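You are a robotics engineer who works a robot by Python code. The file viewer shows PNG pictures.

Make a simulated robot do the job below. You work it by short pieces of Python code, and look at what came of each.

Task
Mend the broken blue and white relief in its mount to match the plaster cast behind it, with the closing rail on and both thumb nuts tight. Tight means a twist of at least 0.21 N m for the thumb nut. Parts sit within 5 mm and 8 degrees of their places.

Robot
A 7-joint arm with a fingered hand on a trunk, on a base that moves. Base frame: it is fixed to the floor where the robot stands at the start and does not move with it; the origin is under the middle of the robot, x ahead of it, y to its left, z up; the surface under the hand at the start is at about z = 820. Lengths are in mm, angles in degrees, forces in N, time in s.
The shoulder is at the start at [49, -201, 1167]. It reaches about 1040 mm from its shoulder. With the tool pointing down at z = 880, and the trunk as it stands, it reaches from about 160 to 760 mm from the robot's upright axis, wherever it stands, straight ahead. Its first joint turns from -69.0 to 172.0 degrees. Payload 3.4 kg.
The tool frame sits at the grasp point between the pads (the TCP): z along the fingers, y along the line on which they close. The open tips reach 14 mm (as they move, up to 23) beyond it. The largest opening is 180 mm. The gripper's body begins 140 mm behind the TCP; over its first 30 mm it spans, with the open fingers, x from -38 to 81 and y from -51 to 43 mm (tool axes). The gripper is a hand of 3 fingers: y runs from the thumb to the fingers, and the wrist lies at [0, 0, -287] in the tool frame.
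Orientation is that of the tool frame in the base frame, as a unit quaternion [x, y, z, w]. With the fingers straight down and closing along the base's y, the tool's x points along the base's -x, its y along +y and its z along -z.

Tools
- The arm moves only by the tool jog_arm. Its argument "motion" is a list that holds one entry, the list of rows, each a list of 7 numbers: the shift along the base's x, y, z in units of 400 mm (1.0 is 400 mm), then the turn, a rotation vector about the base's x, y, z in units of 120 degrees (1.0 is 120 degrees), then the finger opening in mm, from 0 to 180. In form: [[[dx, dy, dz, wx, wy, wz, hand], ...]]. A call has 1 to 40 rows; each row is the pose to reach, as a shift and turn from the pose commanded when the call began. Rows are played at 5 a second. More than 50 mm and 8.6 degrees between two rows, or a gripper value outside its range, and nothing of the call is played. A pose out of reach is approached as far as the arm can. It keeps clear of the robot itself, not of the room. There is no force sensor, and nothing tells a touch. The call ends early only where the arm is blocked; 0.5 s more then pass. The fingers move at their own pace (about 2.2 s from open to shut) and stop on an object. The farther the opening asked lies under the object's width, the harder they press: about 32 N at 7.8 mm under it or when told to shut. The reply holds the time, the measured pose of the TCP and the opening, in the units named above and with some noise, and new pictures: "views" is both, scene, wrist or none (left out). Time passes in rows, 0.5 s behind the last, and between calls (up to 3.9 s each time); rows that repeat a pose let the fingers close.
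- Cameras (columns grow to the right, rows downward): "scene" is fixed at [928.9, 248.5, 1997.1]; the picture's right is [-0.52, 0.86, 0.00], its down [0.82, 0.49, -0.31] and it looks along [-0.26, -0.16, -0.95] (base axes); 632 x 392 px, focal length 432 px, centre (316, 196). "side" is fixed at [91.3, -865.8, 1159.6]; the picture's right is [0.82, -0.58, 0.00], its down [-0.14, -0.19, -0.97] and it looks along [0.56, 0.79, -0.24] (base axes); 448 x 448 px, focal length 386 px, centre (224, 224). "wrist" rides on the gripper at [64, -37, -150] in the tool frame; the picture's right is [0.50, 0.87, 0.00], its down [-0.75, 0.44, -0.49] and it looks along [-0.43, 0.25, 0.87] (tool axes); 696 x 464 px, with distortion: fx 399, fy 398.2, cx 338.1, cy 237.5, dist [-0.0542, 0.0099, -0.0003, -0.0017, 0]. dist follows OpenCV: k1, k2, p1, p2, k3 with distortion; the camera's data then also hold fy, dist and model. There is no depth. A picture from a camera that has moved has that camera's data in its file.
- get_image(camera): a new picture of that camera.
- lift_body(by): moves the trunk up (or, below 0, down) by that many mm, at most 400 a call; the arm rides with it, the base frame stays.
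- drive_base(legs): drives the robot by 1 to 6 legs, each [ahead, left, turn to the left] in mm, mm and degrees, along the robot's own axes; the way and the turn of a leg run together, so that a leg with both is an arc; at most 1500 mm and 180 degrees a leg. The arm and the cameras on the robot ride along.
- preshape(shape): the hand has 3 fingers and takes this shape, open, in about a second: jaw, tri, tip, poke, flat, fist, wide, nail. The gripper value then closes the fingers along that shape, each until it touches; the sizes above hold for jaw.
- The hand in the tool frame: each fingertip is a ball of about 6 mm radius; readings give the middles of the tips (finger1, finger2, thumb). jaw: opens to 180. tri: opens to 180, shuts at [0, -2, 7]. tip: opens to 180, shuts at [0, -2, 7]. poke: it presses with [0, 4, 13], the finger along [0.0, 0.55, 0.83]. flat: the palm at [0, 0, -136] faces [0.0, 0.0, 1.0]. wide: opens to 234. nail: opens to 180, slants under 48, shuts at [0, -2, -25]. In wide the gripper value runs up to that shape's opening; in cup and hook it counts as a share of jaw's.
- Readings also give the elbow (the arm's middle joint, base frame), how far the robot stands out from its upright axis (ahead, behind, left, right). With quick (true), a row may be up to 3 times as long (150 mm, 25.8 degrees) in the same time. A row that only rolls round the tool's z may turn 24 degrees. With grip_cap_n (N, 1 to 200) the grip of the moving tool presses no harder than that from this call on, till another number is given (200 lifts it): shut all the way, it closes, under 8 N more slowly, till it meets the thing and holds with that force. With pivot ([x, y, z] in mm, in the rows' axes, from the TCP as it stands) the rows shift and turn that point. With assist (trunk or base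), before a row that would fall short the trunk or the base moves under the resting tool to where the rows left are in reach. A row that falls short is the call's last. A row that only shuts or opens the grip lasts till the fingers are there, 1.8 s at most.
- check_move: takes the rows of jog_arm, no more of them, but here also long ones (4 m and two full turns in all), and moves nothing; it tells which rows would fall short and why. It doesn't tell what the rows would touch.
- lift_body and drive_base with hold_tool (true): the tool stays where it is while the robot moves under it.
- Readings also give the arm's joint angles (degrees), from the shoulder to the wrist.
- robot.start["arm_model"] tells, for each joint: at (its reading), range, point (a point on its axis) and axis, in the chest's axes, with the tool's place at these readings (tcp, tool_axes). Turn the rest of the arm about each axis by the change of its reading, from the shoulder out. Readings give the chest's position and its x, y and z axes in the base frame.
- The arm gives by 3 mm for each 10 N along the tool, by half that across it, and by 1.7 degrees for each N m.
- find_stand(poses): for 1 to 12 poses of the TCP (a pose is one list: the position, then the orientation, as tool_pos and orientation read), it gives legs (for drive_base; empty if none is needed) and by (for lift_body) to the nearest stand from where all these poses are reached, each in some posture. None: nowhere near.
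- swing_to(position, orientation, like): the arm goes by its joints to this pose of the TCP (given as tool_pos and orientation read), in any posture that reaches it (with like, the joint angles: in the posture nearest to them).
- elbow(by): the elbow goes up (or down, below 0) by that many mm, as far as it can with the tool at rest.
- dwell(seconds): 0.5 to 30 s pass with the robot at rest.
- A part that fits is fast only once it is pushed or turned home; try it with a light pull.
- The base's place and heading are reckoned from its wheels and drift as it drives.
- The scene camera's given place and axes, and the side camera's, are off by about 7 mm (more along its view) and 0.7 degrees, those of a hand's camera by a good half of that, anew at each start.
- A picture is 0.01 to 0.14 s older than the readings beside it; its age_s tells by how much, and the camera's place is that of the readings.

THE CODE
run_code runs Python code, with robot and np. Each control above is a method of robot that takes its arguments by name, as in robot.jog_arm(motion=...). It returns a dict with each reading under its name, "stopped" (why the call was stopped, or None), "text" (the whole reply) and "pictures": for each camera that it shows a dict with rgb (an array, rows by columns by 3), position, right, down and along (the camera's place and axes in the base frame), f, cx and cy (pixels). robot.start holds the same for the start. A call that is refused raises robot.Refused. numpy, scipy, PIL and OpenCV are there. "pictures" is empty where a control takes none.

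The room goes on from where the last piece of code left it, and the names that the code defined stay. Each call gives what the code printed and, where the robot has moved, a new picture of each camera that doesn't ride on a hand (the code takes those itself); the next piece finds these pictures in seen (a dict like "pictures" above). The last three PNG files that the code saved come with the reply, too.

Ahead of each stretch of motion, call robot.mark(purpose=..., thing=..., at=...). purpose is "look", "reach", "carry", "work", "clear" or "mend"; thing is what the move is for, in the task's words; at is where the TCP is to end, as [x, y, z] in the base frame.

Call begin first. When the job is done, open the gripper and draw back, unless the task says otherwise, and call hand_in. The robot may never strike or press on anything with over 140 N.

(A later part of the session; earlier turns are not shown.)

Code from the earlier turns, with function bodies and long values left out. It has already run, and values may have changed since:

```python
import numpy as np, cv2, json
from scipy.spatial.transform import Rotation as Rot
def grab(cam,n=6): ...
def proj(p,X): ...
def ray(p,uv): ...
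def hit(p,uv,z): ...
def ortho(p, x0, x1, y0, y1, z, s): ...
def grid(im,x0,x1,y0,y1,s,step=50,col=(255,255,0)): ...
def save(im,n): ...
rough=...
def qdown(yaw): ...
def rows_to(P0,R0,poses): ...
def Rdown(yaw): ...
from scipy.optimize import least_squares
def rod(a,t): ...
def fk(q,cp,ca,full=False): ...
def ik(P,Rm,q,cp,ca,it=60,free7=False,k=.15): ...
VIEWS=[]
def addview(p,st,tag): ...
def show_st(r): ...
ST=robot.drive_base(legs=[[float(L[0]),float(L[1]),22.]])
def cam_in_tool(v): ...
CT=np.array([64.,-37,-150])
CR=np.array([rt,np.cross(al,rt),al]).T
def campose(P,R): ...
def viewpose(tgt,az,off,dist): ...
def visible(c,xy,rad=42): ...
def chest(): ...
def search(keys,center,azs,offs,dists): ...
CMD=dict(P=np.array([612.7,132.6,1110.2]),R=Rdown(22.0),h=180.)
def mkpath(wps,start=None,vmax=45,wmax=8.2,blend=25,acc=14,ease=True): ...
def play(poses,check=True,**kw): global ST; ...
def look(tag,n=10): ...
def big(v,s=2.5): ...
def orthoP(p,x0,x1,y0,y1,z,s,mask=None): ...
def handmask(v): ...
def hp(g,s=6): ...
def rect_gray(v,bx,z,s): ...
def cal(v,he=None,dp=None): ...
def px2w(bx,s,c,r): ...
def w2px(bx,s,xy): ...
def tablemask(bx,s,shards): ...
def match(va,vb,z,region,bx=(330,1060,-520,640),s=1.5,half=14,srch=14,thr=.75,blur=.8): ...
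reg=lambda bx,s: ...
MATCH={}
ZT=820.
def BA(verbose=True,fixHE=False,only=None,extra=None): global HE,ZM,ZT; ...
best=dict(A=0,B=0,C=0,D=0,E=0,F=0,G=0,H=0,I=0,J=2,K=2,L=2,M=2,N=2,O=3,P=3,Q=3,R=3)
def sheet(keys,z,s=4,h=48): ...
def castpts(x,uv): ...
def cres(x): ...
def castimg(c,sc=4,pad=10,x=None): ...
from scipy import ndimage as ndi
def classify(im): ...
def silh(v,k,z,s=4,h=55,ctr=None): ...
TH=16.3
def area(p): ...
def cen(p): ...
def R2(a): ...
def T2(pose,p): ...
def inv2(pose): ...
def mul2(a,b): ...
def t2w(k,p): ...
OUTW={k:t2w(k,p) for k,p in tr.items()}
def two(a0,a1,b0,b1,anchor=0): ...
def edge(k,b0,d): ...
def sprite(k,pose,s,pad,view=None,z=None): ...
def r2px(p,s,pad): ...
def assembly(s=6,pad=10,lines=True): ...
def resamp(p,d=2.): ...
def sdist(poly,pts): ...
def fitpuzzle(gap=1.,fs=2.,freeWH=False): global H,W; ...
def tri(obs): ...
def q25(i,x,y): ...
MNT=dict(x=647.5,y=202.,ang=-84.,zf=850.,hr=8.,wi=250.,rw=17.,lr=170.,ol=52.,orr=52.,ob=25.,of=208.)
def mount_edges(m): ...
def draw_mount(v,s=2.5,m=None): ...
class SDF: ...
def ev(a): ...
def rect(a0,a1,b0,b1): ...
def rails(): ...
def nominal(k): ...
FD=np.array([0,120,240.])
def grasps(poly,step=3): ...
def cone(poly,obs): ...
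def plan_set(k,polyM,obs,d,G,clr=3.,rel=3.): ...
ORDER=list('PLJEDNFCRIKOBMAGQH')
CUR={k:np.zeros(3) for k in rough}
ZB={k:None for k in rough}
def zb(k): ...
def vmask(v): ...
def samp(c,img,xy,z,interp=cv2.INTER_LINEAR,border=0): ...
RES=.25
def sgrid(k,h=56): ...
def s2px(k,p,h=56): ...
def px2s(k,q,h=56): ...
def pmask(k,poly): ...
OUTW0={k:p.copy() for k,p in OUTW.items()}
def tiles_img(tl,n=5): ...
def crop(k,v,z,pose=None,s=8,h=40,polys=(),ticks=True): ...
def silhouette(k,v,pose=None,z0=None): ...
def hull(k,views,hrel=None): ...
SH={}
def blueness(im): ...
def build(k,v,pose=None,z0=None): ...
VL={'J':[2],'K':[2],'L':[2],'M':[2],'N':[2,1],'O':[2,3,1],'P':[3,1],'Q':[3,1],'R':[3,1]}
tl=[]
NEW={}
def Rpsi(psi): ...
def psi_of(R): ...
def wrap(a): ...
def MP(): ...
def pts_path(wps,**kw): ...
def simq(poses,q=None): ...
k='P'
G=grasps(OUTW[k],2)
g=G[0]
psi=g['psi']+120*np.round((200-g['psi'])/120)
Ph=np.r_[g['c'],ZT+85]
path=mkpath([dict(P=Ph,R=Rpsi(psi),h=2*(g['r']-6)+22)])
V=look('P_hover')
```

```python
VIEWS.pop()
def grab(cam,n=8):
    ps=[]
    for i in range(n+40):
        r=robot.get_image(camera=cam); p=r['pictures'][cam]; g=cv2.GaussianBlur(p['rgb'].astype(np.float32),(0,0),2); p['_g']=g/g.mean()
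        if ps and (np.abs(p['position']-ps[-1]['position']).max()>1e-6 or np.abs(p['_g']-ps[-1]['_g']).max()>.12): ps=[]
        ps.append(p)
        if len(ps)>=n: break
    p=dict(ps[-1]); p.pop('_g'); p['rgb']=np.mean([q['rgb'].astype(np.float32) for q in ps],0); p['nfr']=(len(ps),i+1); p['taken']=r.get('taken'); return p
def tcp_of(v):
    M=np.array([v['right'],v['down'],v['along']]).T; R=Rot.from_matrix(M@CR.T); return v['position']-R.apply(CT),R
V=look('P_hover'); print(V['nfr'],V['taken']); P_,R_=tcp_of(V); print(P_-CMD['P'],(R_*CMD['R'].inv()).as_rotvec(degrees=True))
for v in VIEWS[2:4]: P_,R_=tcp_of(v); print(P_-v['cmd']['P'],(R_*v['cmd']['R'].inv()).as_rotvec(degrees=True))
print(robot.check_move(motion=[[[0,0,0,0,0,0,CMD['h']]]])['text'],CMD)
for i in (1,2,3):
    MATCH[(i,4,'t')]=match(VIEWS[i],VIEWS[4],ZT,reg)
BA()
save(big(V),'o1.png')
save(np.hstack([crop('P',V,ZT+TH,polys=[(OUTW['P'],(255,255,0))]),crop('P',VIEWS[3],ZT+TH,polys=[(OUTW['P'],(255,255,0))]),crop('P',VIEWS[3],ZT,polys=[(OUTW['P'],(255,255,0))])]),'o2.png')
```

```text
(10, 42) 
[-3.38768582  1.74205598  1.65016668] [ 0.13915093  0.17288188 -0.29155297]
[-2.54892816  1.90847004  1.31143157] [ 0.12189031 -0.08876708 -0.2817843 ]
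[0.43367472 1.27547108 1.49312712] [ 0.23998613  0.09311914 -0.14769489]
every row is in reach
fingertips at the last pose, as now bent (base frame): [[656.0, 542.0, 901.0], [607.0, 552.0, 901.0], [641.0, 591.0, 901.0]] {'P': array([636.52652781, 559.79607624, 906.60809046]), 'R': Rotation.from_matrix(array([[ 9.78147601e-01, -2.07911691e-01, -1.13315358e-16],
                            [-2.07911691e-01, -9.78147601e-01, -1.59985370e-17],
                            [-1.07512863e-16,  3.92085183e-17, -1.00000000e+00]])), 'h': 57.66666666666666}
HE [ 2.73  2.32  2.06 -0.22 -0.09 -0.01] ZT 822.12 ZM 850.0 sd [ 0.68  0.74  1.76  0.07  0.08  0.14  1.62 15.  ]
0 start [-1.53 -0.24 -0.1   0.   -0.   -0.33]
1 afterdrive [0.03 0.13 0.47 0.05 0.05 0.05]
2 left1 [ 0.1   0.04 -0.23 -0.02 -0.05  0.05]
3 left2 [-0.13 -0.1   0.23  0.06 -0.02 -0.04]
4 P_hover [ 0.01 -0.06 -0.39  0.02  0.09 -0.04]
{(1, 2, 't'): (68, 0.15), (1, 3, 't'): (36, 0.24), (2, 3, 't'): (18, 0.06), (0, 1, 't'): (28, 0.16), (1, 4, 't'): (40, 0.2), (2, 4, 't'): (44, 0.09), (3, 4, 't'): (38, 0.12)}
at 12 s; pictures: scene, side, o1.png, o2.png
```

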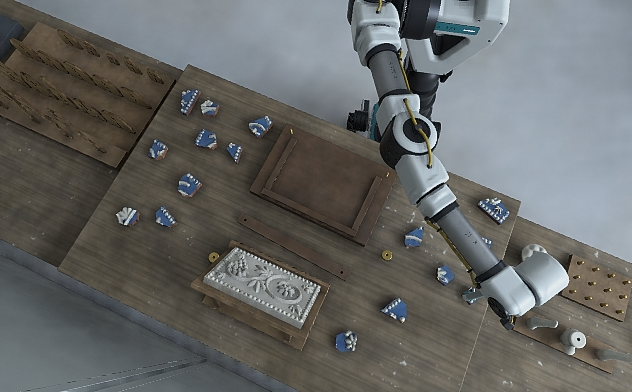

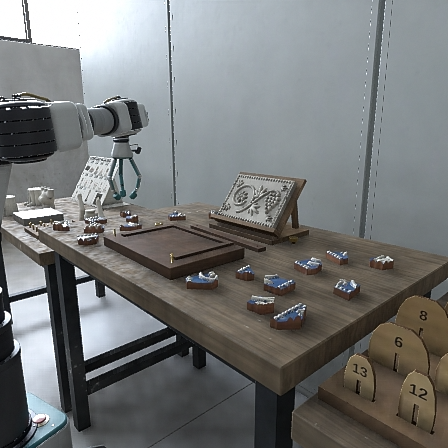

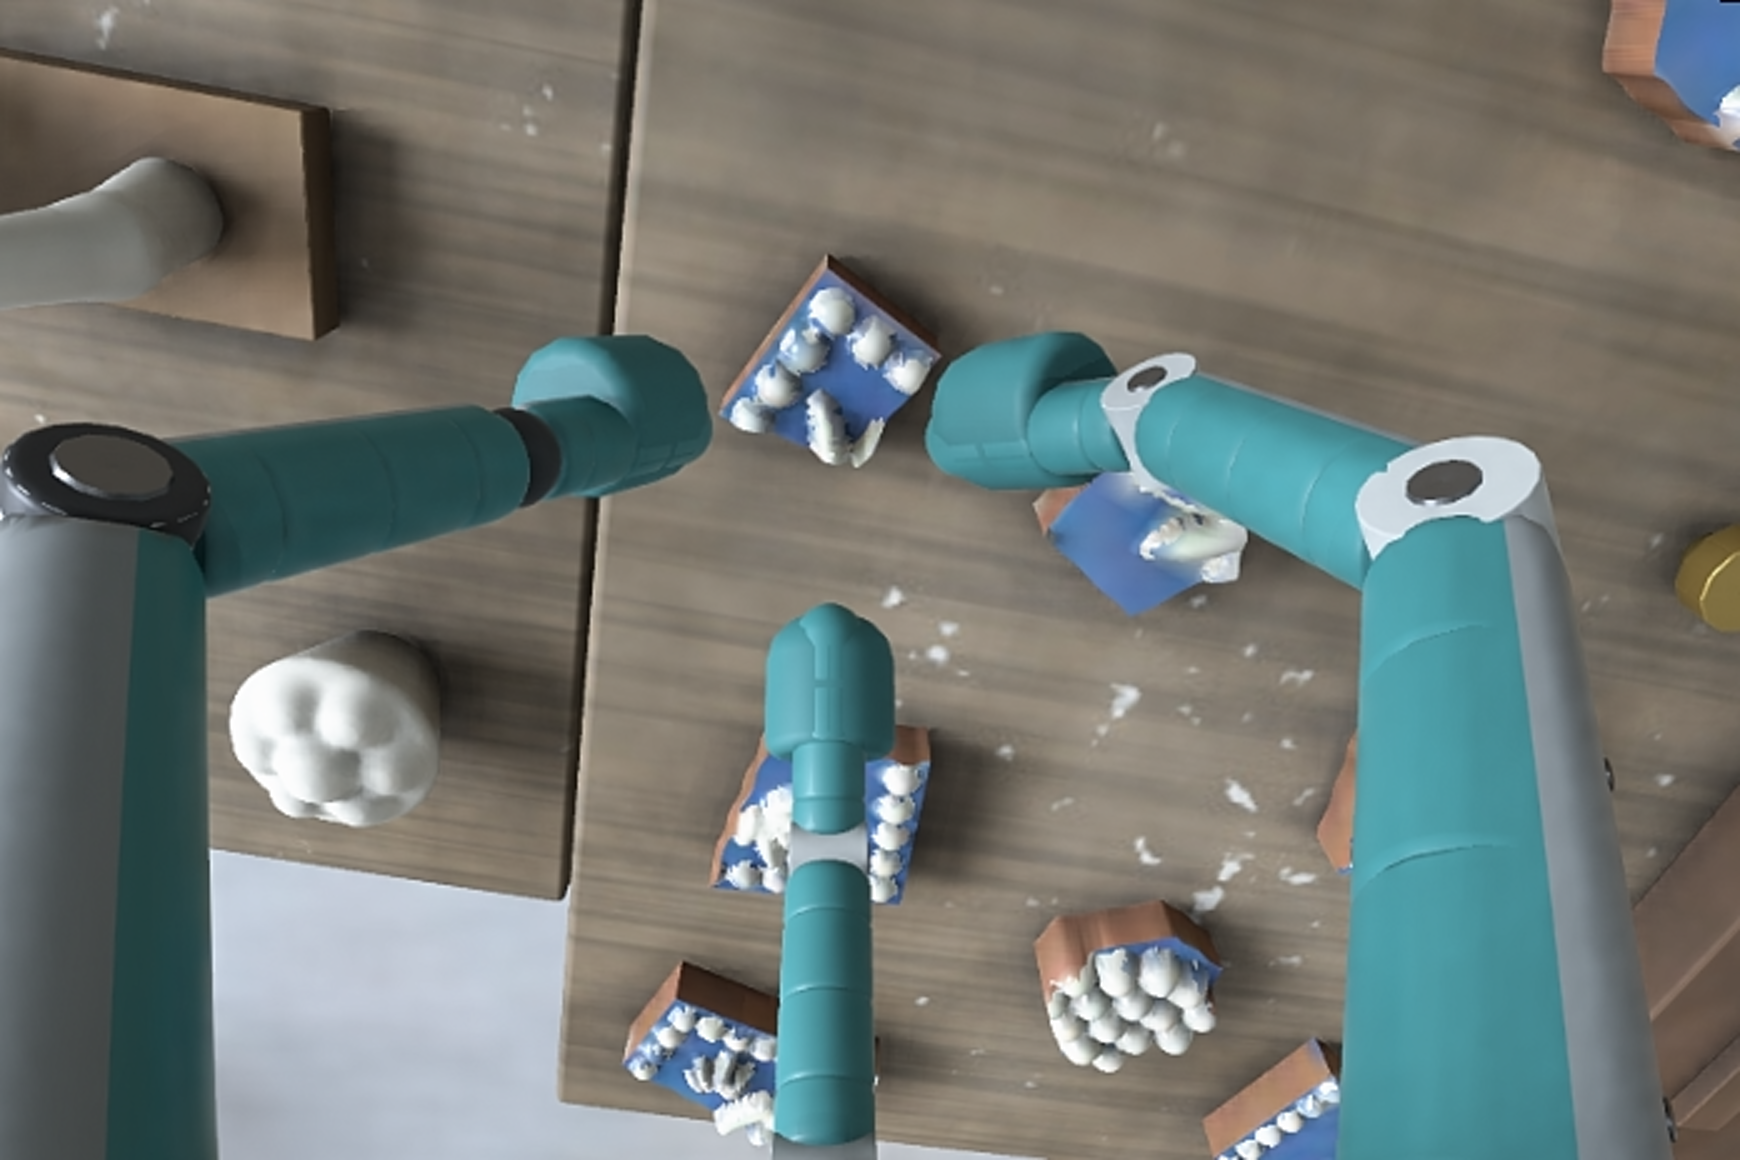

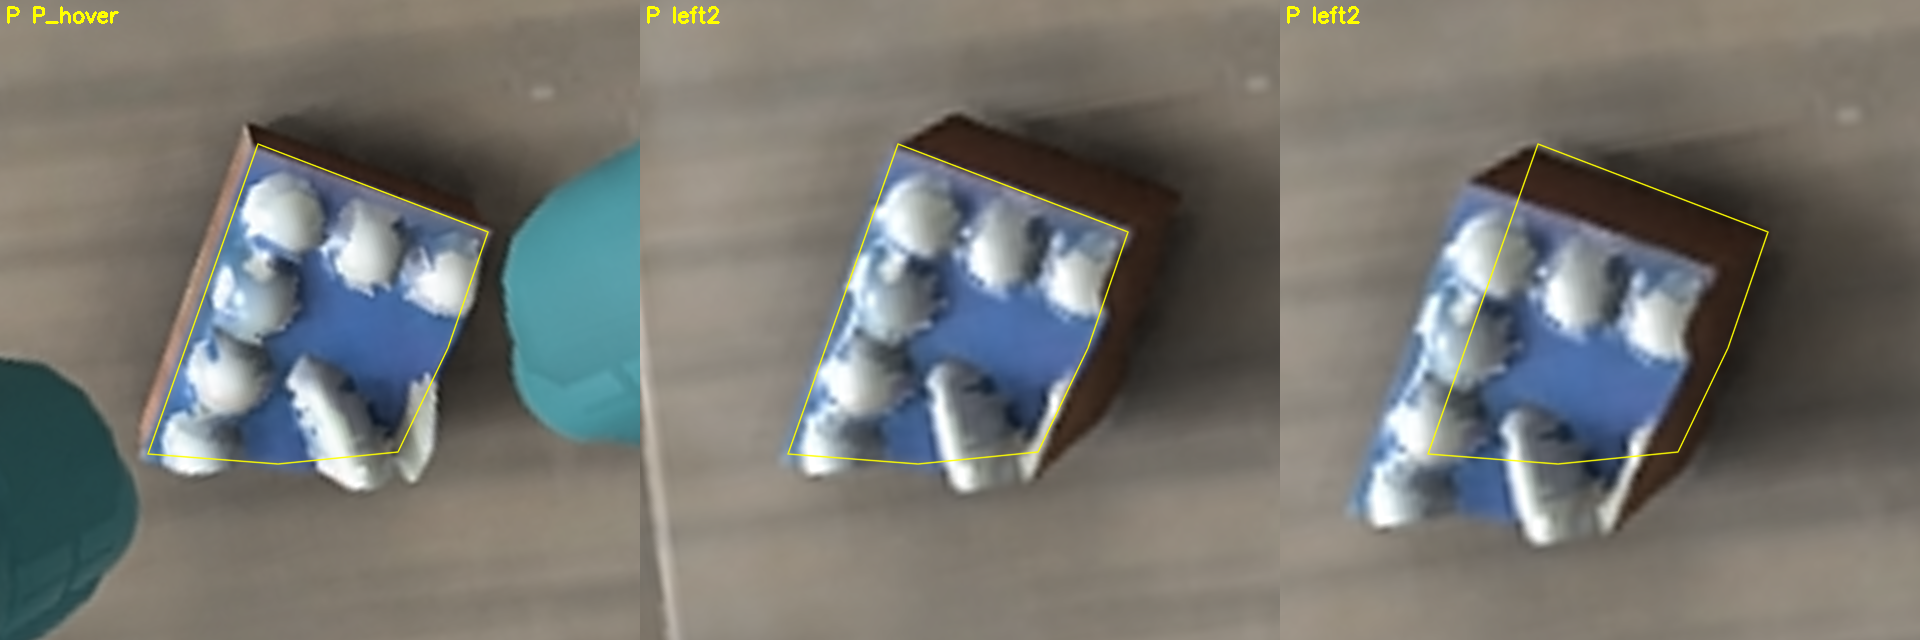

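```python
def grab(cam,n=8):
    ps=[]
    for i in range(n+14):
        r=robot.get_image(camera=cam); p=r['pictures'][cam]; g=cv2.GaussianBlur(p['rgb'].astype(np.float32),(0,0),3); p['_g']=g/g.mean()
        if ps and (np.abs(p['position']-ps[-1]['position']).max()>1e-6 or np.abs(p['_g']-ps[-1]['_g']).max()>.2): ps=[]
        ps.append(p)
        if len(ps)>=n+1: break
    ps=ps[1:] if len(ps)>1 else ps
    p=dict(ps[-1]); p.pop('_g'); p['rgb']=np.mean([q['rgb'].astype(np.float32) for q in ps],0); p['nfr']=(len(ps),i+1); return p
def c2s(k,q,s=8,h=40): c0=np.round(cen(OUTW0[k])); q=np.asarray(q,float); return np.stack([c0[0]+h-(q[...,1]+.5)/s,c0[1]+h-(q[...,0]+.5)/s],-1)
def setout(k,q,**kw):
    p=c2s(k,q,**kw); OUTW[k]=p if area(p)>0 else p[::-1]
setout('P',[(253,149),(141,462),(215,466),(285,474),(345,472),(410,463),(428,408),(446,355),(470,300),(490,236)])
build('P',V)
def true_tcp(v):
    """TCP pose in the adjusted world for that view"""
    P,R=tcp_of(v); dp=v.get('dp',np.zeros(6)); return P+dp[:3],Rot.from_rotvec(dp[3:],degrees=True)*R
def offs(v):
    P,R=true_tcp(v); return P-v['cmd']['P'],wrap(psi_of(R)-psi_of(v['cmd']['R']))
G=grasps(OUTW['P'],2)
for g in G[:5]: print({a:np.round(b,1) for a,b in g.items()})
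g=[x for x in G if 70<x['psi']<90][0]; psi=g['psi']+120
o,op=offs(V); print(o,op)
Pg=np.r_[g['c'],ZT+16.5]-o
play(mkpath([dict(P=Pg+[0,0,35],R=Rpsi(psi-op)),dict(P=Pg,v=18)],blend=15)); print(ST['fingertips'],ST['width'])
V=look('P_down'); print(offs(V),true_tcp(V)[0],g['c']); save(big(V),'o1.png')
```

```text
{'psi': np.float64(84.0), 'c': array([634.7, 560.8]), 'r': np.float64(24.4), 'ang': np.float64(16.1), 'worst': np.float64(17.8), 'off': np.float64(2.6), 'cost': np.float64(19.1)}
{'psi': np.float64(86.0), 'c': array([634.4, 560.9]), 'r': np.float64(24.5), 'ang': np.float64(15.7), 'worst': np.float64(18.9), 'off': np.float64(2.5), 'cost': np.float64(19.3)}
{'psi': np.float64(82.0), 'c': array([634.9, 560.5]), 'r': np.float64(24.4), 'ang': np.float64(19.5), 'worst': np.float64(19.5), 'off': np.float64(2.9), 'cost': np.float64(21.8)}
{'psi': np.float64(88.0), 'c': array([634.3, 561.1]), 'r': np.float64(24.6), 'ang': np.float64(18.3), 'worst': np.float64(22.9), 'off': np.float64(2.4), 'cost': np.float64(22.5)}
{'psi': np.float64(80.0), 'c': array([635.1, 560.2]), 'r': np.float64(24.4), 'ang': np.float64(20.1), 'worst': np.float64(20.1), 'off': np.float64(3.2), 'cost': np.float64(22.7)}
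[-3.37332281  1.6804654   1.26193999] -0.3309669007738876
t 13.4 rows 5 cmd [638.1 559.1 837.4] err [-2.1  0.5  0.8] [ 0.1 -0.1 -0.3] w 58.5 q [  97  -13 -100   29  -81   85  -20] chest [123.6, 156.7, 1157.3] 
[[29.4, 17.4, 6.4], [-30.4, 18.0, 7.7], [-0.5, -35.6, 7.1]] 58.5
(array([-1.50360965,  1.83750143,  0.75220963]), np.float64(-0.24952804003399365)) [636.54847115 560.96128387 838.11186891] [634.678758   560.80424783]
at 13 s; pictures: scene, side, o1.png
```

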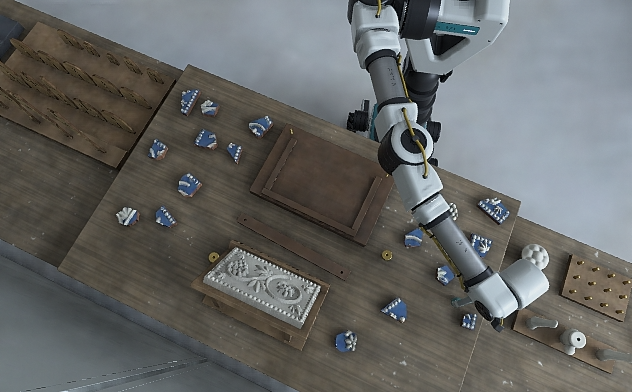

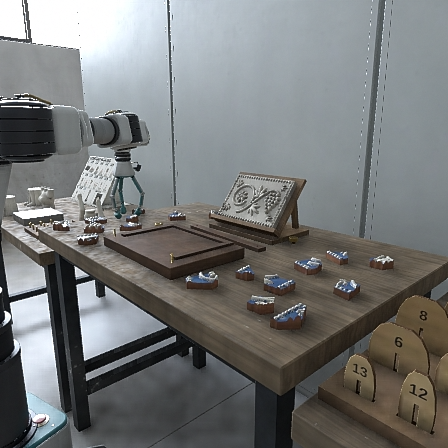

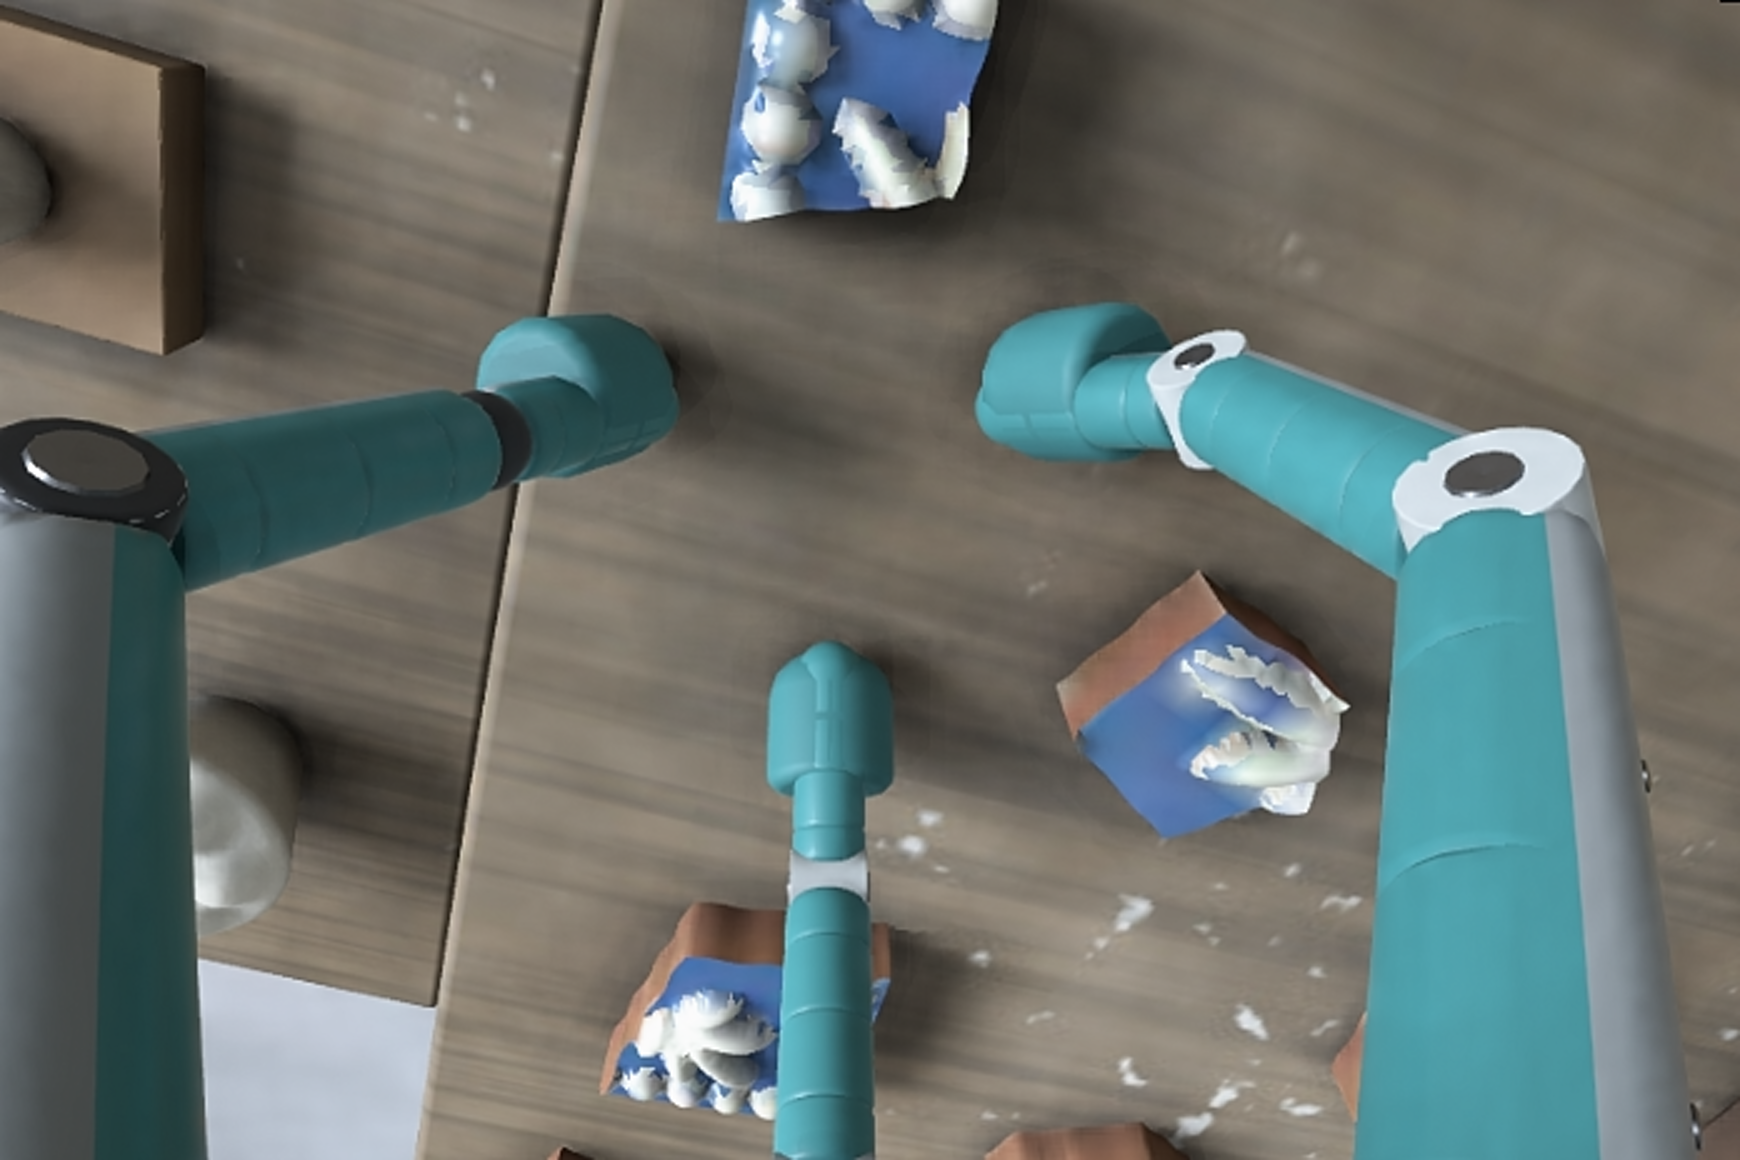

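```python
def link(i,js,z=None,region=None,t='t'):
    for j in js:
        MATCH[(j,i,t)]=match(VIEWS[j],VIEWS[i],ZT if z is None else z,region or reg)
rough2=dict(rough); rough2['P2']=(700,585)
reg=lambda bx,s: tablemask(bx,s,rough2.values())
link(5,(2,3,4)); BA()
def drawballs(v,tips,im,s=2.5):
    c=cal(v); P,R=true_tcp(v)
    for t in tips:
        X=P+R.apply(t); d=X-c['position']; a=np.cross(d,[0,0,1.]); a/=np.linalg.norm(a); b=np.cross(d,a); b/=np.linalg.norm(b)
        pts=X+6*(ev(np.arange(0,360,10.))@np.array([a,b])); cv2.polylines(im,[((proj(c,pts)+.5)*s).astype(np.int32)],True,(255,0,0),1)
im=big(V).clip(0,255).astype(np.uint8).copy(); drawballs(V,ST['fingertips'],im)
for z in (ZT,ZT+TH): cv2.polylines(im,[((proj(cal(V),np.c_[OUTW['P'],np.full(len(OUTW['P']),z)])+.5)*2.5).astype(np.int32)],True,(255,255,0),1)
save(im,'o1.png')
b=(590,760,500,660); save(grid(orthoP(cal(V),*b,ZT+TH,5)[0],*b,5,20),'o2.png')
print(robot.check_move(motion=[[[0,0,0,0,0,0,CMD['h']]]])['text'])
```

```text
HE [ 2.61  2.21  2.47 -0.22 -0.09 -0.02] ZT 821.81 ZM 850.0 sd [ 0.64  0.68  1.57  0.06  0.07  0.13  1.42 15.  ]
0 start [-1.36 -0.12 -0.11 -0.   -0.   -0.33]
1 afterdrive [0.06 0.15 0.45 0.04 0.05 0.06]
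2 left1 [ 0.12 -0.08 -0.27 -0.05 -0.07  0.05]
3 left2 [-0.09 -0.2   0.2   0.04 -0.01 -0.03]
4 P_hover [ 0.17 -0.27 -0.39  0.02  0.08 -0.03]
5 P_down [-0.24  0.39  0.1   0.01  0.04 -0.04]
{(1, 2, 't'): (68, 0.16), (1, 3, 't'): (36, 0.23), (2, 3, 't'): (18, 0.06), (0, 1, 't'): (28, 0.16), (1, 4, 't'): (40, 0.2), (2, 4, 't'): (44, 0.08), (3, 4, 't'): (38, 0.14), (2, 5, 't'): (26, 0.08), (3, 5, 't'): (17, 0.12), (4, 5, 't'): (28, 0.1)}
every row is in reach
fingertips at the last pose, as now bent (base frame): [[664.0, 540.0, 831.0], [604.0, 546.0, 831.0], [639.0, 595.0, 831.0]]
at 13 s; pictures: scene, side, o1.png, o2.png
```

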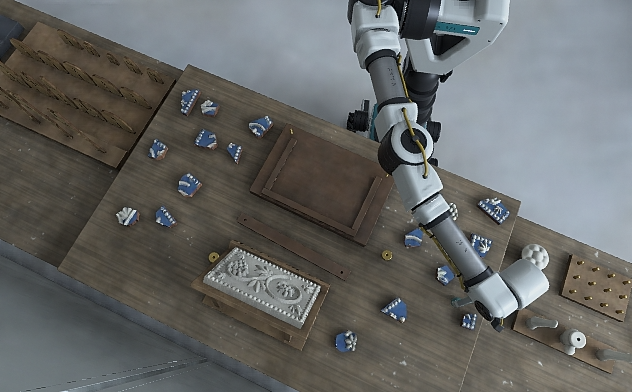

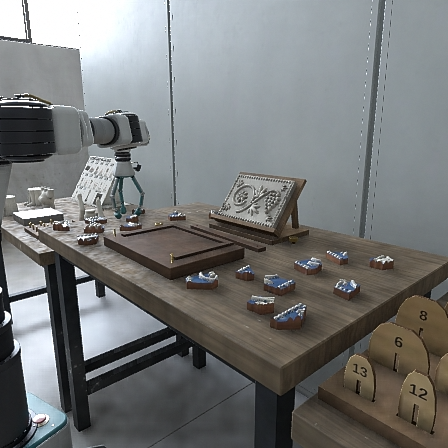

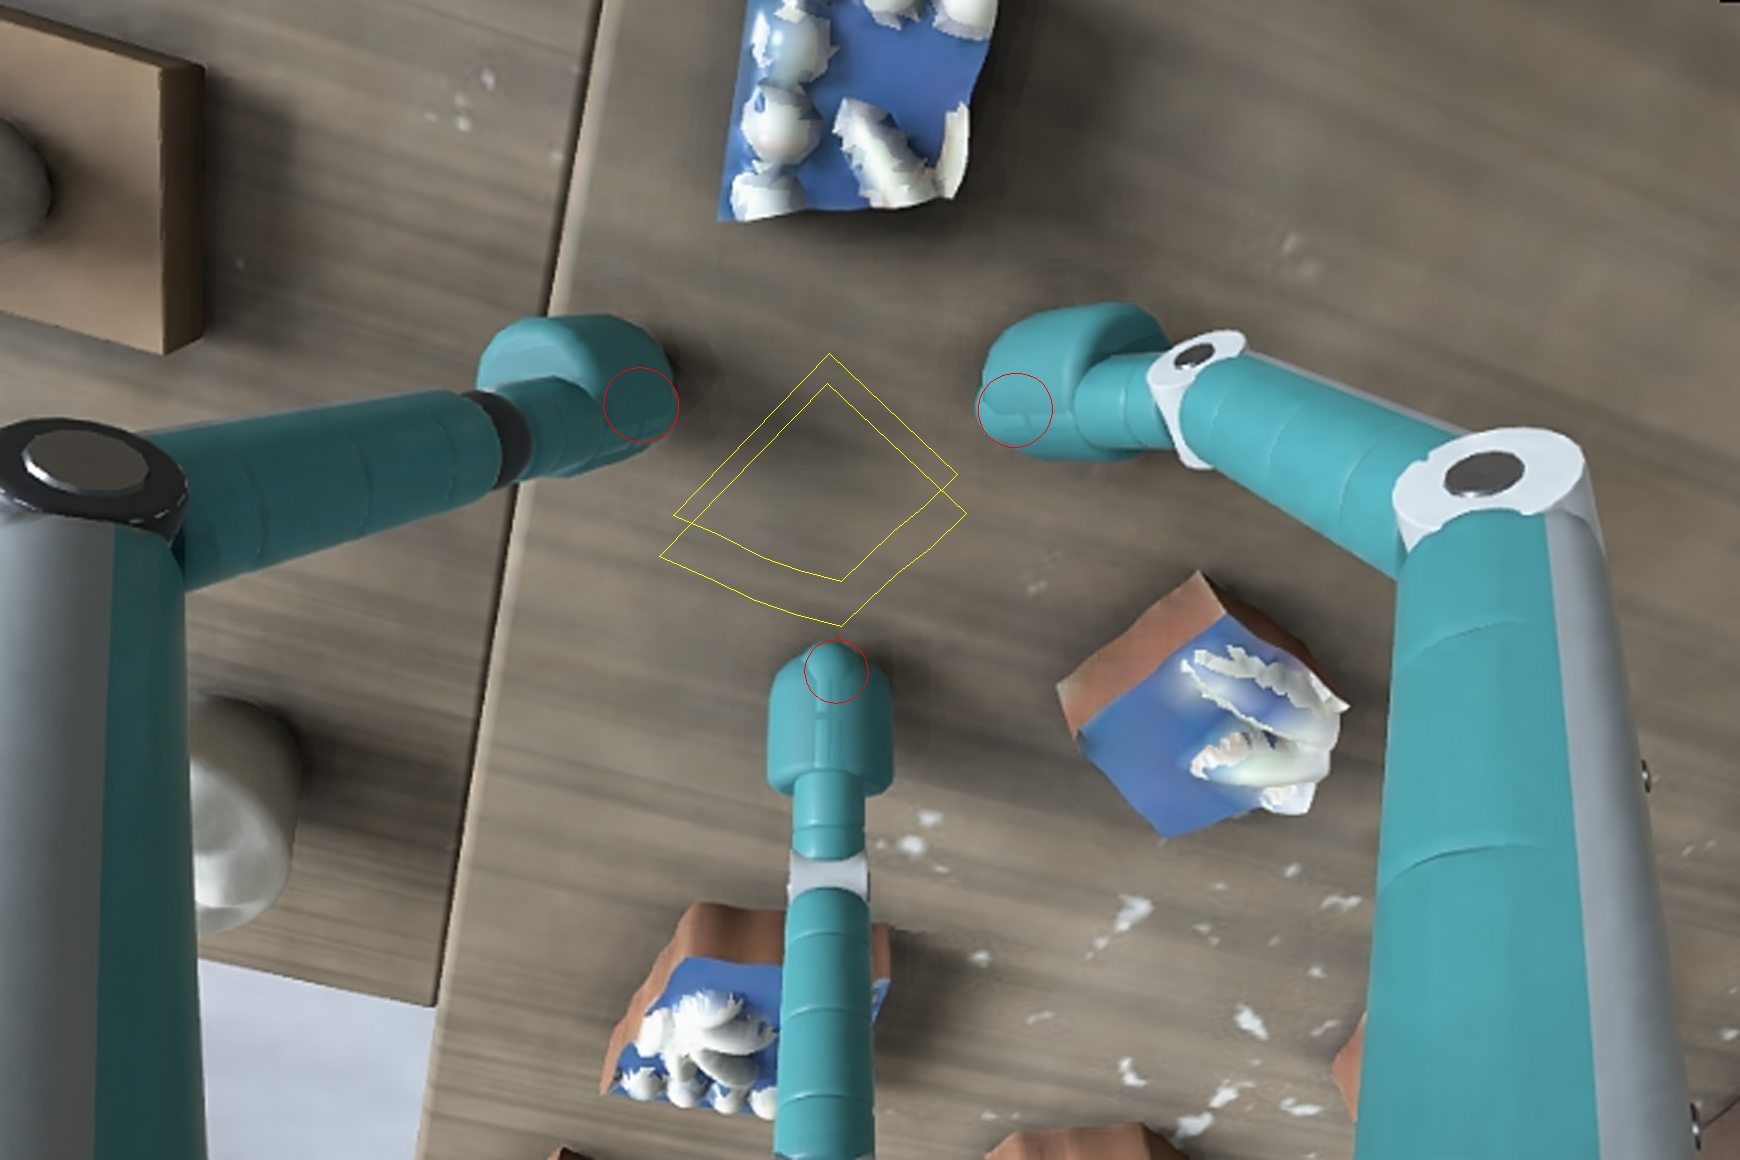

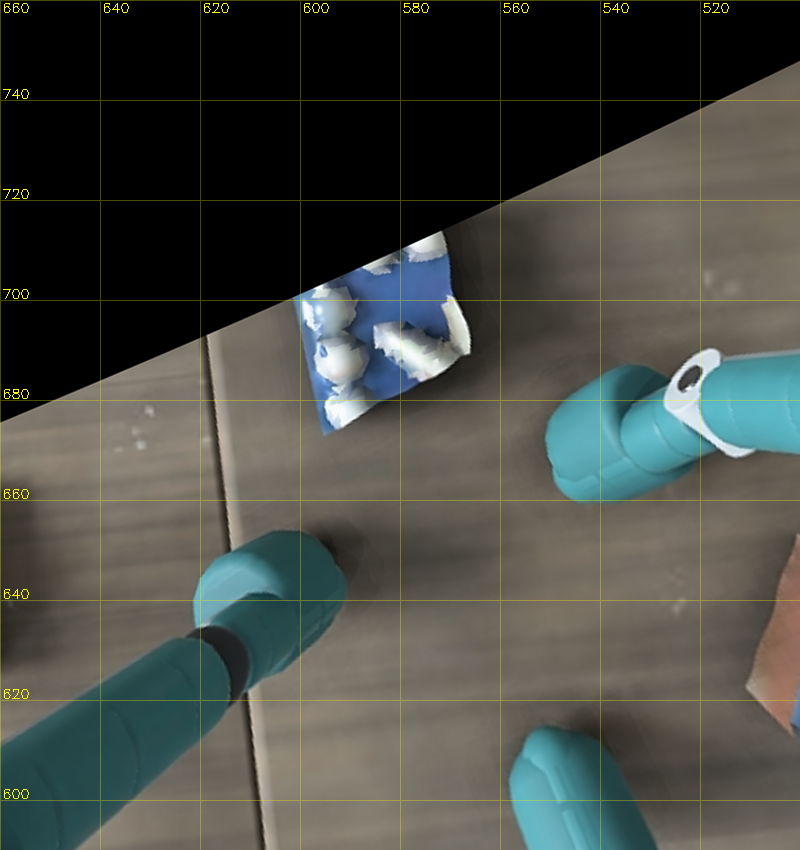

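```python
print([ (v['tag'],v['age_s']) for v in VIEWS])
def render(items,c,center,s=4,h=50,zref=None):
    """items: list of (k,pose,z0). Class image on the plane z=zref around center (world axes). channels: blue, white, wall ; also id map"""
    n=int(2*h*s); P=[];C=[];ID=[]
    for ii,(k,pose,z0) in enumerate(items):
        G,_,_=sgrid(k); S=SH[k]; m=S['m']; xy=T2(pose,G[m]); b=S['bl'][m]
        P.append(np.c_[xy,z0+TH+S['hr'][m]]); C.append(np.c_[b,1-b,0*b]); ID.append(np.full(len(b),ii+1))
        o=resamp(OUTW[k],.2); q=s2px(k,o); ht=TH+ndi.map_coordinates(S['hr'],[q[:,1],q[:,0]],order=1); ow=T2(pose,o)
        for f in np.linspace(0,.99,60): P.append(np.c_[ow,z0+f*ht]); C.append(np.tile([0,0,1.],(len(o),1))); ID.append(np.full(len(o),ii+1))
    P=np.vstack(P);C=np.vstack(C);ID=np.concatenate(ID); cp=c['position']
    q=cp[:2]+(P[:,:2]-cp[:2])*((cp[2]-zref)/(cp[2]-P[:,2]))[:,None]
    r=(center[0]+h-q[:,0])*s-.5; cc=(center[1]+h-q[:,1])*s-.5
    img=np.zeros((n,n,3),np.float32); idm=np.zeros((n,n),np.uint8); 
    rr=np.concatenate([np.round(r+a) for a in(-.25,.25) for b in(-.25,.25)]).astype(int); c2=np.concatenate([np.round(cc+b) for a in(-.25,.25) for b in(-.25,.25)]).astype(int)
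    zz=np.tile(P[:,2],4); src=np.tile(np.arange(len(P)),4); ok=(rr>=0)&(rr<n)&(c2>=0)&(c2<n); o=np.argsort(zz[ok]); rr,c2,src=rr[ok][o],c2[ok][o],src[ok][o]
    img[rr,c2]=C[src]; idm[rr,c2]=ID[src]
    return img,idm
def wgrid(center,s,h): t=(np.arange(int(2*h*s))+.5)/s; X,Y=np.meshgrid(center[0]+h-t,center[1]+h-t,indexing='ij'); return np.stack([X,Y],-1)
def feats(im):
    f=im.clip(1); sm=f.sum(-1); rb=(f[...,0]-f[...,2])/sm; rg=(f[...,0]-f[...,1])/sm
    top=np.maximum(np.clip((.058-rb)/.035,0,1),0)   # blue or white/grey
    return np.stack([blueness(im),top],-1).astype(np.float32)
def locate(k,v,pose0,z0,others=(),coarse=True,verbose=True,wt=.5):
    c=cal(v); pose=np.array(pose0,float); s,h=4,56; zref=z0+TH; c0=cen(OUTW[k])
    for it,sig in enumerate(([10,5,2.5,1.5] if coarse else [3,1.5])):
        ctr=T2(pose,c0); Gw=wgrid(ctr,s,h); im=samp(c,v['rgb'],Gw,zref,cv2.INTER_CUBIC); ok=samp(c,(1-vmask(v)).astype(np.uint8),Gw,zref,cv2.INTER_NEAREST).astype(np.float32)
        syn,idm=render([(k,pose,z0)]+list(others),c,ctr,s,h,zref); F=feats(im); Sy=np.stack([syn[...,0],syn[...,0]+syn[...,1]],-1)
        near=ndi.distance_transform_edt(idm!=1)<(4*s if it else 7*s); oth=ndi.binary_dilation(idm>1,iterations=5)
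        Wm=near&~oth
        if oth.any(): ok=ok*(~((idm>1)))
        okb=cv2.GaussianBlur(ok,(0,0),sig); Fb=cv2.GaussianBlur(F*ok[...,None],(0,0),sig)/np.maximum(okb,.05)[...,None]
        me=(idm<=1).astype(np.float32); Sb=cv2.GaussianBlur(Sy*me[...,None],(0,0),np.hypot(sig,1.))/np.maximum(cv2.GaussianBlur(me,(0,0),np.hypot(sig,1.)),.05)[...,None]
        rr,cc=np.nonzero(Wm[::2,::2]); rr*=2; cc*=2; X=Gw[rr,cc]-ctr; tv=Sb[rr,cc]
        def where(x):
            Y=X@R2(x[2]).T+x[:2]; return [(h-Y[:,0])*s-.5,(h-Y[:,1])*s-.5]
        wv=(ndi.map_coordinates(okb,where(np.zeros(3)),order=1)>.85)*1.
        def res(x):
            q=where(x); return np.r_[(ndi.map_coordinates(Fb[...,0],q,order=1)-tv[:,0])*wv,wt*(ndi.map_coordinates(Fb[...,1],q,order=1)-tv[:,1])*wv]
        sol=least_squares(lambda y:res(y-10),np.full(3,10.),diff_step=.01,loss='soft_l1',f_scale=.25); x=sol.x-10
        pose=np.r_[ctr+x[:2]-R2(pose[2]+x[2])@c0,pose[2]+x[2]]
    if verbose: print(k,'located: centre',T2(pose,c0).round(2),'ang',pose[2].round(2),'moved',(T2(pose,c0)-T2(pose0,c0)).round(2),(pose[2]-pose0[2]).round(2),'rms',np.sqrt((sol.fun**2).sum()/max(1,wv.sum())).round(3),'seen',wv.mean().round(2))
    return pose
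p0=two(c2s('P',(141,462)),c2s('P',(253,149)),(673.5,595),(701,601.5))
CUR['P']=locate('P',V,p0,ZT)
print(locate('P',VIEWS[4],np.array([2,-2,0.]),ZT)); locate('P',VIEWS[3],np.array([2,-2,0.]),ZT); locate('N',VIEWS[1],np.array([2,-2,0.]),ZT); locate('K',VIEWS[4],np.array([2,-2,0.]),ZT)
def grasps(poly,step=3):
    c0=cen(poly); sd=SDF([poly],(c0[0]-90,c0[0]+90,c0[1]-90,c0[1]+90)); rs=np.arange(75,5,-.25); out=[]
    S=resamp(poly,.5); tS=np.roll(S,-4,0)-np.roll(S,4,0); nS=np.c_[tS[:,1],-tS[:,0]]; nS/=np.linalg.norm(nS,axis=1)[:,None]
    def radii(c,psi):
        e=ev(psi+FD); d=sd(c+rs[None,:,None]*e[:,None]); return rs[np.argmax(d<6,1)],e
    for psi in np.arange(0,120,step):
        c=c0.copy()
        for it in range(40):
            r,e=radii(c,psi); dc=((r-r.mean())[:,None]*e).sum(0)*2/3; c=c+dc*.6
            if np.abs(r-r.mean()).max()<.2: break
        else: continue
        pts=c+r[:,None]*e; ii=np.linalg.norm(S[None]-pts[:,None],axis=-1).argmin(1)
        A=np.array([np.degrees(np.arccos(np.clip(nS[(i+np.arange(-8,9))%len(S)]@ee,-1,1))) for i,ee in zip(ii,e)])
        bend=np.array([np.degrees(np.arccos(np.clip(nS[(i-8)%len(S)]@nS[(i+8)%len(S)],-1,1))) for i in ii])
        ang=A[:,6:11].max(); worst=A.max(); off=np.linalg.norm(c-c0)
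        out.append(dict(psi=float(psi),c=c,r=r.mean(),ang=ang,worst=worst,bend=bend.max(),off=off,cost=.5*ang+.5*worst+.15*bend.max()+.8*off))
    return sorted(out,key=lambda g:g['cost'])
def pg(g): return {a:np.round(b,1).tolist() for a,b in g.items()}
for k in ORDER:
    G=grasps(OUTW[k]); print(k,pg(G[0]),pg(G[1])['psi'],pg(G[3])['cost'])
```

```text
[('start', 0.04), ('afterdrive', 0.041), ('left1', 0.043), ('left2', 0.04), ('P_hover', 0.032), ('P_down', 0.02)]
P located: centre [698.53 585.31] ang 31.4 moved [-0.81 -0.35] -1.59 rms 0.12 seen 0.69
P located: centre [634.96 563.22] ang 0.16 moved [-1.82  1.81] 0.16 rms 0.109 seen 0.95
[ 1.77008072 -1.98050559  0.16158838]
P located: centre [634.97 563.2 ] ang 0.14 moved [-1.81  1.79] 0.14 rms 0.19 seen 1.0
N located: centre [575.38 361.04] ang -0.07 moved [-1.84  1.34] -0.07 rms 0.257 seen 1.0
K located: centre [464.39 407.85] ang -1.48 moved [-1.65  2.62] -1.48 rms 0.157 seen 1.0
P {'psi': 39.0, 'c': [634.8, 562.9], 'r': 25.3, 'ang': 31.3, 'worst': 31.9, 'bend': 18.5, 'off': 0.6, 'cost': 34.8} 42.0 41.2
L {'psi': 6.0, 'c': [380.6, 517.7], 'r': 34.8, 'ang': 27.3, 'worst': 28.4, 'bend': 3.6, 'off': 4.8, 'cost': 32.2} 3.0 35.3
J {'psi': 75.0, 'c': [404.9, 294.6], 'r': 35.2, 'ang': 21.0, 'worst': 21.0, 'bend': 31.3, 'off': 2.1, 'cost': 27.4} 99.0 29.9
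E {'psi': 96.0, 'c': [616.0, -210.3], 'r': 22.5, 'ang': 12.8, 'worst': 12.8, 'bend': 3.9, 'off': 3.5, 'cost': 16.1} 99.0 21.5
D {'psi': 48.0, 'c': [631.4, -301.6], 'r': 34.1, 'ang': 28.7, 'worst': 30.1, 'bend': 7.0, 'off': 0.4, 'cost': 30.8} 51.0 36.6
N {'psi': 12.0, 'c': [577.9, 363.8], 'r': 26.0, 'ang': 25.1, 'worst': 26.6, 'bend': 1.9, 'off': 3.4, 'cost': 28.8} 9.0 33.8
F {'psi': 48.0, 'c': [729.2, -401.9], 'r': 27.2, 'ang': 11.0, 'worst': 11.0, 'bend': 15.1, 'off': 4.0, 'cost': 16.5} 51.0 22.1
C {'psi': 96.0, 'c': [515.9, -190.8], 'r': 30.0, 'ang': 11.9, 'worst': 15.4, 'bend': 3.6, 'off': 5.4, 'cost': 18.5} 99.0 23.3
R {'psi': 105.0, 'c': [911.3, 336.4], 'r': 31.2, 'ang': 7.1, 'worst': 7.1, 'bend': 0.0, 'off': 2.8, 'cost': 9.3} 102.0 15.4
I {'psi': 12.0, 'c': [934.0, -350.6], 'r': 29.1, 'ang': 7.0, 'worst': 7.0, 'bend': 0.0, 'off': 1.1, 'cost': 7.8} 81.0 9.0
K {'psi': 90.0, 'c': [467.2, 409.5], 'r': 32.5, 'ang': 15.0, 'worst': 15.0, 'bend': 14.0, 'off': 3.9, 'cost': 20.2} 87.0 28.5
O {'psi': 54.0, 'c': [623.0, 479.2], 'r': 26.1, 'ang': 19.6, 'worst': 19.6, 'bend': 0.0, 'off': 0.8, 'cost': 20.2} 51.0 26.1
B {'psi': 84.0, 'c': [543.3, -353.5], 'r': 28.2, 'ang': 16.3, 'worst': 16.3, 'bend': 28.3, 'off': 1.6, 'cost': 21.9} 87.0 26.7
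M {'psi': 63.0, 'c': [504.9, 524.4], 'r': 33.7, 'ang': 24.2, 'worst': 24.2, 'bend': 0.0, 'off': 1.8, 'cost': 25.7} 66.0 32.7
A {'psi': 93.0, 'c': [546.2, -428.9], 'r': 27.1, 'ang': 25.0, 'worst': 25.0, 'bend': 0.2, 'off': 7.5, 'cost': 31.0} 96.0 36.7
G {'psi': 69.0, 'c': [770.3, -263.0], 'r': 32.6, 'ang': 17.1, 'worst': 17.1, 'bend': 1.7, 'off': 2.1, 'cost': 19.1} 72.0 24.7
Q {'psi': 3.0, 'c': [770.7, 410.3], 'r': 29.6, 'ang': 4.9, 'worst': 4.9, 'bend': 4.3, 'off': 2.0, 'cost': 7.2} 6.0 12.5
H {'psi': 18.0, 'c': [885.2, -269.2], 'r': 28.3, 'ang': 26.7, 'worst': 26.7, 'bend': 5.0, 'off': 7.6, 'cost': 33.5} 42.0 36.8
at 13 s; pictures: none, as the robot has not moved
```

```python
G=grasps(OUTW['P'],2)
for g in G[:8]: print(pg(g))
g=G[0]; cw=T2(CUR['P'],g['c']); psi=g['psi']+CUR['P'][2]; psi+=120*np.round((204-psi)/120); print(cw,psi)
print(robot.check_move(motion=[rows_to(CMD['P'],CMD['R'],[(CMD['P']+[0,0,70],CMD['R'],67),(np.r_[cw,ZT+80],Rpsi(psi),67),(np.r_[cw+[8,8],ZT+16],Rpsi(psi),67)])])['text'])
```

```text
{'psi': 40.0, 'c': [634.8, 562.7], 'r': 25.2, 'ang': 30.3, 'worst': 32.9, 'bend': 8.1, 'off': 0.8, 'cost': 33.4}
{'psi': 38.0, 'c': [634.7, 563.0], 'r': 25.3, 'ang': 32.3, 'worst': 32.3, 'bend': 18.5, 'off': 0.4, 'cost': 35.4}
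{'psi': 42.0, 'c': [635.0, 562.2], 'r': 25.2, 'ang': 29.4, 'worst': 32.6, 'bend': 34.9, 'off': 1.3, 'cost': 37.2}
{'psi': 36.0, 'c': [634.8, 563.5], 'r': 25.4, 'ang': 34.3, 'worst': 34.3, 'bend': 45.2, 'off': 0.1, 'cost': 41.2}
{'psi': 100.0, 'c': [634.0, 563.0], 'r': 25.1, 'ang': 29.7, 'worst': 32.1, 'bend': 64.0, 'off': 0.9, 'cost': 41.2}
{'psi': 98.0, 'c': [634.0, 562.6], 'r': 24.9, 'ang': 27.7, 'worst': 33.9, 'bend': 64.0, 'off': 1.1, 'cost': 41.3}
{'psi': 96.0, 'c': [633.9, 562.3], 'r': 24.8, 'ang': 25.7, 'worst': 35.9, 'bend': 64.0, 'off': 1.4, 'cost': 41.5}
{'psi': 44.0, 'c': [635.1, 561.6], 'r': 25.2, 'ang': 31.4, 'worst': 33.0, 'bend': 60.1, 'off': 1.9, 'cost': 42.7}
[698.95999277 584.68865737] 191.39657870198022
would fall short: row 2, 3 (row 2: joint 2 at its end (1 is at the shoulder); short by 43.0 mm and 8.0 degrees; the last pose is in reach with the trunk moved by -150.0 mm; with assist the robot looks for a place from which the rows are in reach)
fingertips at the last pose, as now bent (base frame): [[727.0, 568.0, 831.0], [671.0, 587.0, 831.0], [716.0, 627.0, 831.0]]
at 13 s; pictures: scene, side
```

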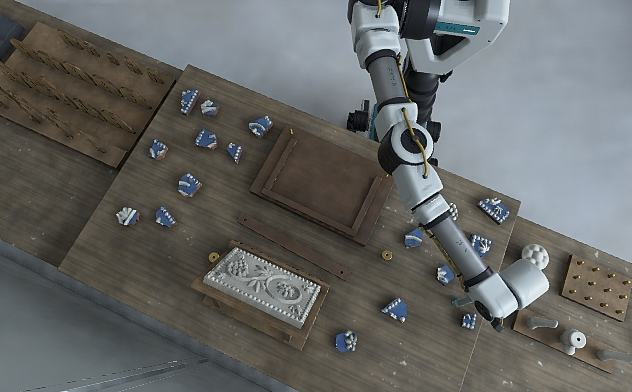

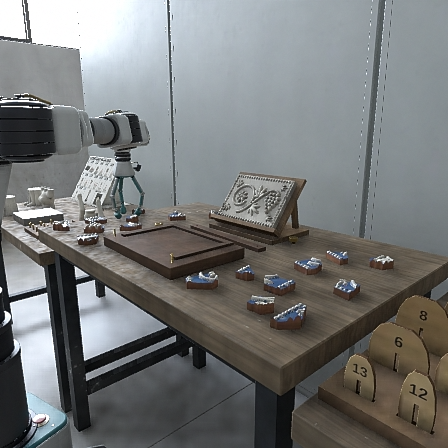

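```python
robot.mark(purpose='mend',thing='relief shard for the far left corner, which slid away',at=[*cw,ZT+16])
play(mkpath([dict(P=CMD['P']+[0,0,72],h=68)])); print(ST['fingertips'])
def trunk(by,hold=True):
    global ST
    ST=robot.lift_body(by=by,hold_tool=hold); e=np.array(ST['tool_pos'])-CMD['P']
    print('trunk t',ST['time_s'],ST['stopped'],'err',e.round(1),'q',np.round(ST['joint angles']).astype(int),'chest',ST['chest position'],'pitch',np.degrees(np.arcsin(-ST['chest axes'][0][2])).round(1),ST['trunk travel left (down, up)'],'elbow',ST['elbow'])
    return ST
trunk(-150); print(ST['text'])
print(robot.check_move(motion=[rows_to(CMD['P'],CMD['R'],[(np.r_[cw,ZT+85],Rpsi(psi),68),(np.r_[cw+[5,5],ZT+16],Rpsi(psi),68)])])['text'])
```

```text
t 15.3 rows 5 cmd [638.1 559.1 909.4] err [-2.8  1.5  1.1] [ 0.1 -0.1 -0.3] w 68.5 q [102 -13 -98  29 -79  90 -20] chest [123.5, 156.6, 1157.3] 
[[35.4, 19.5, 7.2], [-34.6, 19.7, 6.9], [-0.2, -39.8, 6.8]]
trunk t 18.2 None err [-1.4 -0.3  2.3] q [128  -8 -90  44 -76 101  -9] chest [186.9, 181.7, 1008.3] pitch 19.9 [-113.0, 429.0] elbow [572.0, 215.0, 1122.3]
time_s: 18.2
tool_pos: [636.7, 558.8, 911.7]
orientation: [0.999, -0.052, 0.001, -0.001]
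width: 68.5
shape: jaw
fingertips: [[35.4, 19.5, 7.2], [-34.6, 19.7, 6.9], [-0.2, -39.8, 6.8]]
joint angles: [128.3, -7.9, -89.7, 43.9, -75.8, 101.4, -8.9]
elbow: [572.0, 215.0, 1122.3]
trunk travel left (down, up): [-113.0, 429.0]
robot x, y, heading: [88.7, 145.0, 22.1]
stands out: [767.0, 288.0, 271.0, 268.0]
chest position: [186.9, 181.7, 1008.3]
chest axes: [[0.8723, 0.3503, -0.341], [-0.3723, 0.9281, 0.001], [0.3169, 0.1261, 0.9401]]
every row is in reach
fingertips at the last pose, as now bent (base frame): [[728.0, 560.0, 832.0], [662.0, 583.0, 832.0], [714.0, 629.0, 832.0]]
at 18 s; pictures: scene, side
```

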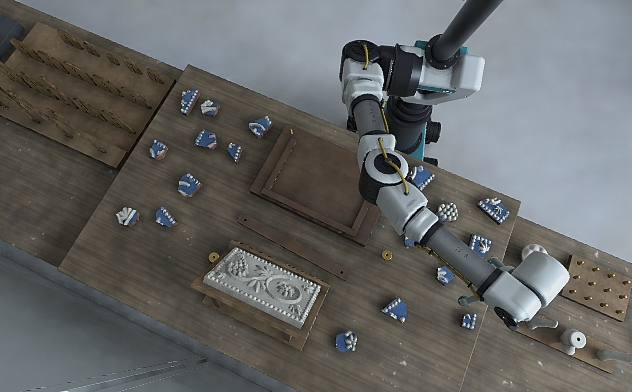

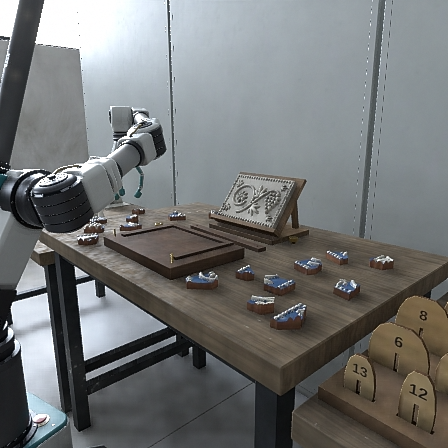

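```python
play(mkpath([dict(P=np.r_[cw,ZT+80]-[-1.5,.5,1.5],R=Rpsi(psi))])); print(ST['fingertips'])
V=look('P_hover2'); i=len(VIEWS)-1; link(i,(3,4,5)); BA(only=[i],fixHE=True)
CUR['P']=locate('P',V,CUR['P'],ZT); print(offs(V))
def fingers_overlay(k,g,extra=0): return [(g['c']+(g['r']+extra)*e+6*ev(np.arange(0,360,15.)),(255,0,0)) for e in ev(g['psi']+FD)]
save(np.hstack([crop('P',V,ZT+TH,polys=[(OUTW['P'],(255,255,0))]+fingers_overlay('P',g)),crop('P',VIEWS[5],ZT+TH,polys=[(OUTW['P'],(255,255,0))])]),'o2.png'); save(big(V,2),'o1.png')
```

```text
t 20.3 rows 5 cmd [700.5 584.2 900.3] err [-2.5  2.4  2.2] [ 0.4  0.1 -0. ] w 68.5 q [ 128  -22 -102    9  -69  103  -18] chest [190.3, 184.5, 1003.2] 
[[35.4, 19.5, 7.2], [-34.6, 19.7, 6.9], [-0.2, -39.8, 6.8]]
HE [ 2.61  2.21  2.47 -0.22 -0.09 -0.02] ZT 821.81 ZM 850.0 sd [ 3.   3.   4.   0.4  0.4  0.4  8.  15. ]
6 P_hover2 [-0.33  0.81  0.44  0.06  0.07  0.05]
{(3, 6, 't'): (13, 0.06), (4, 6, 't'): (21, 0.05), (5, 6, 't'): (21, 0.04)}
P located: centre [698.65 585.59] ang 31.84 moved [0.12 0.29] 0.44 rms 0.143 seen 1.0
(array([-1.36888028,  3.5055433 ,  2.69403209]), np.float64(-0.07645777680920673))
at 20 s; pictures: scene, side, o2.png, o1.png
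```

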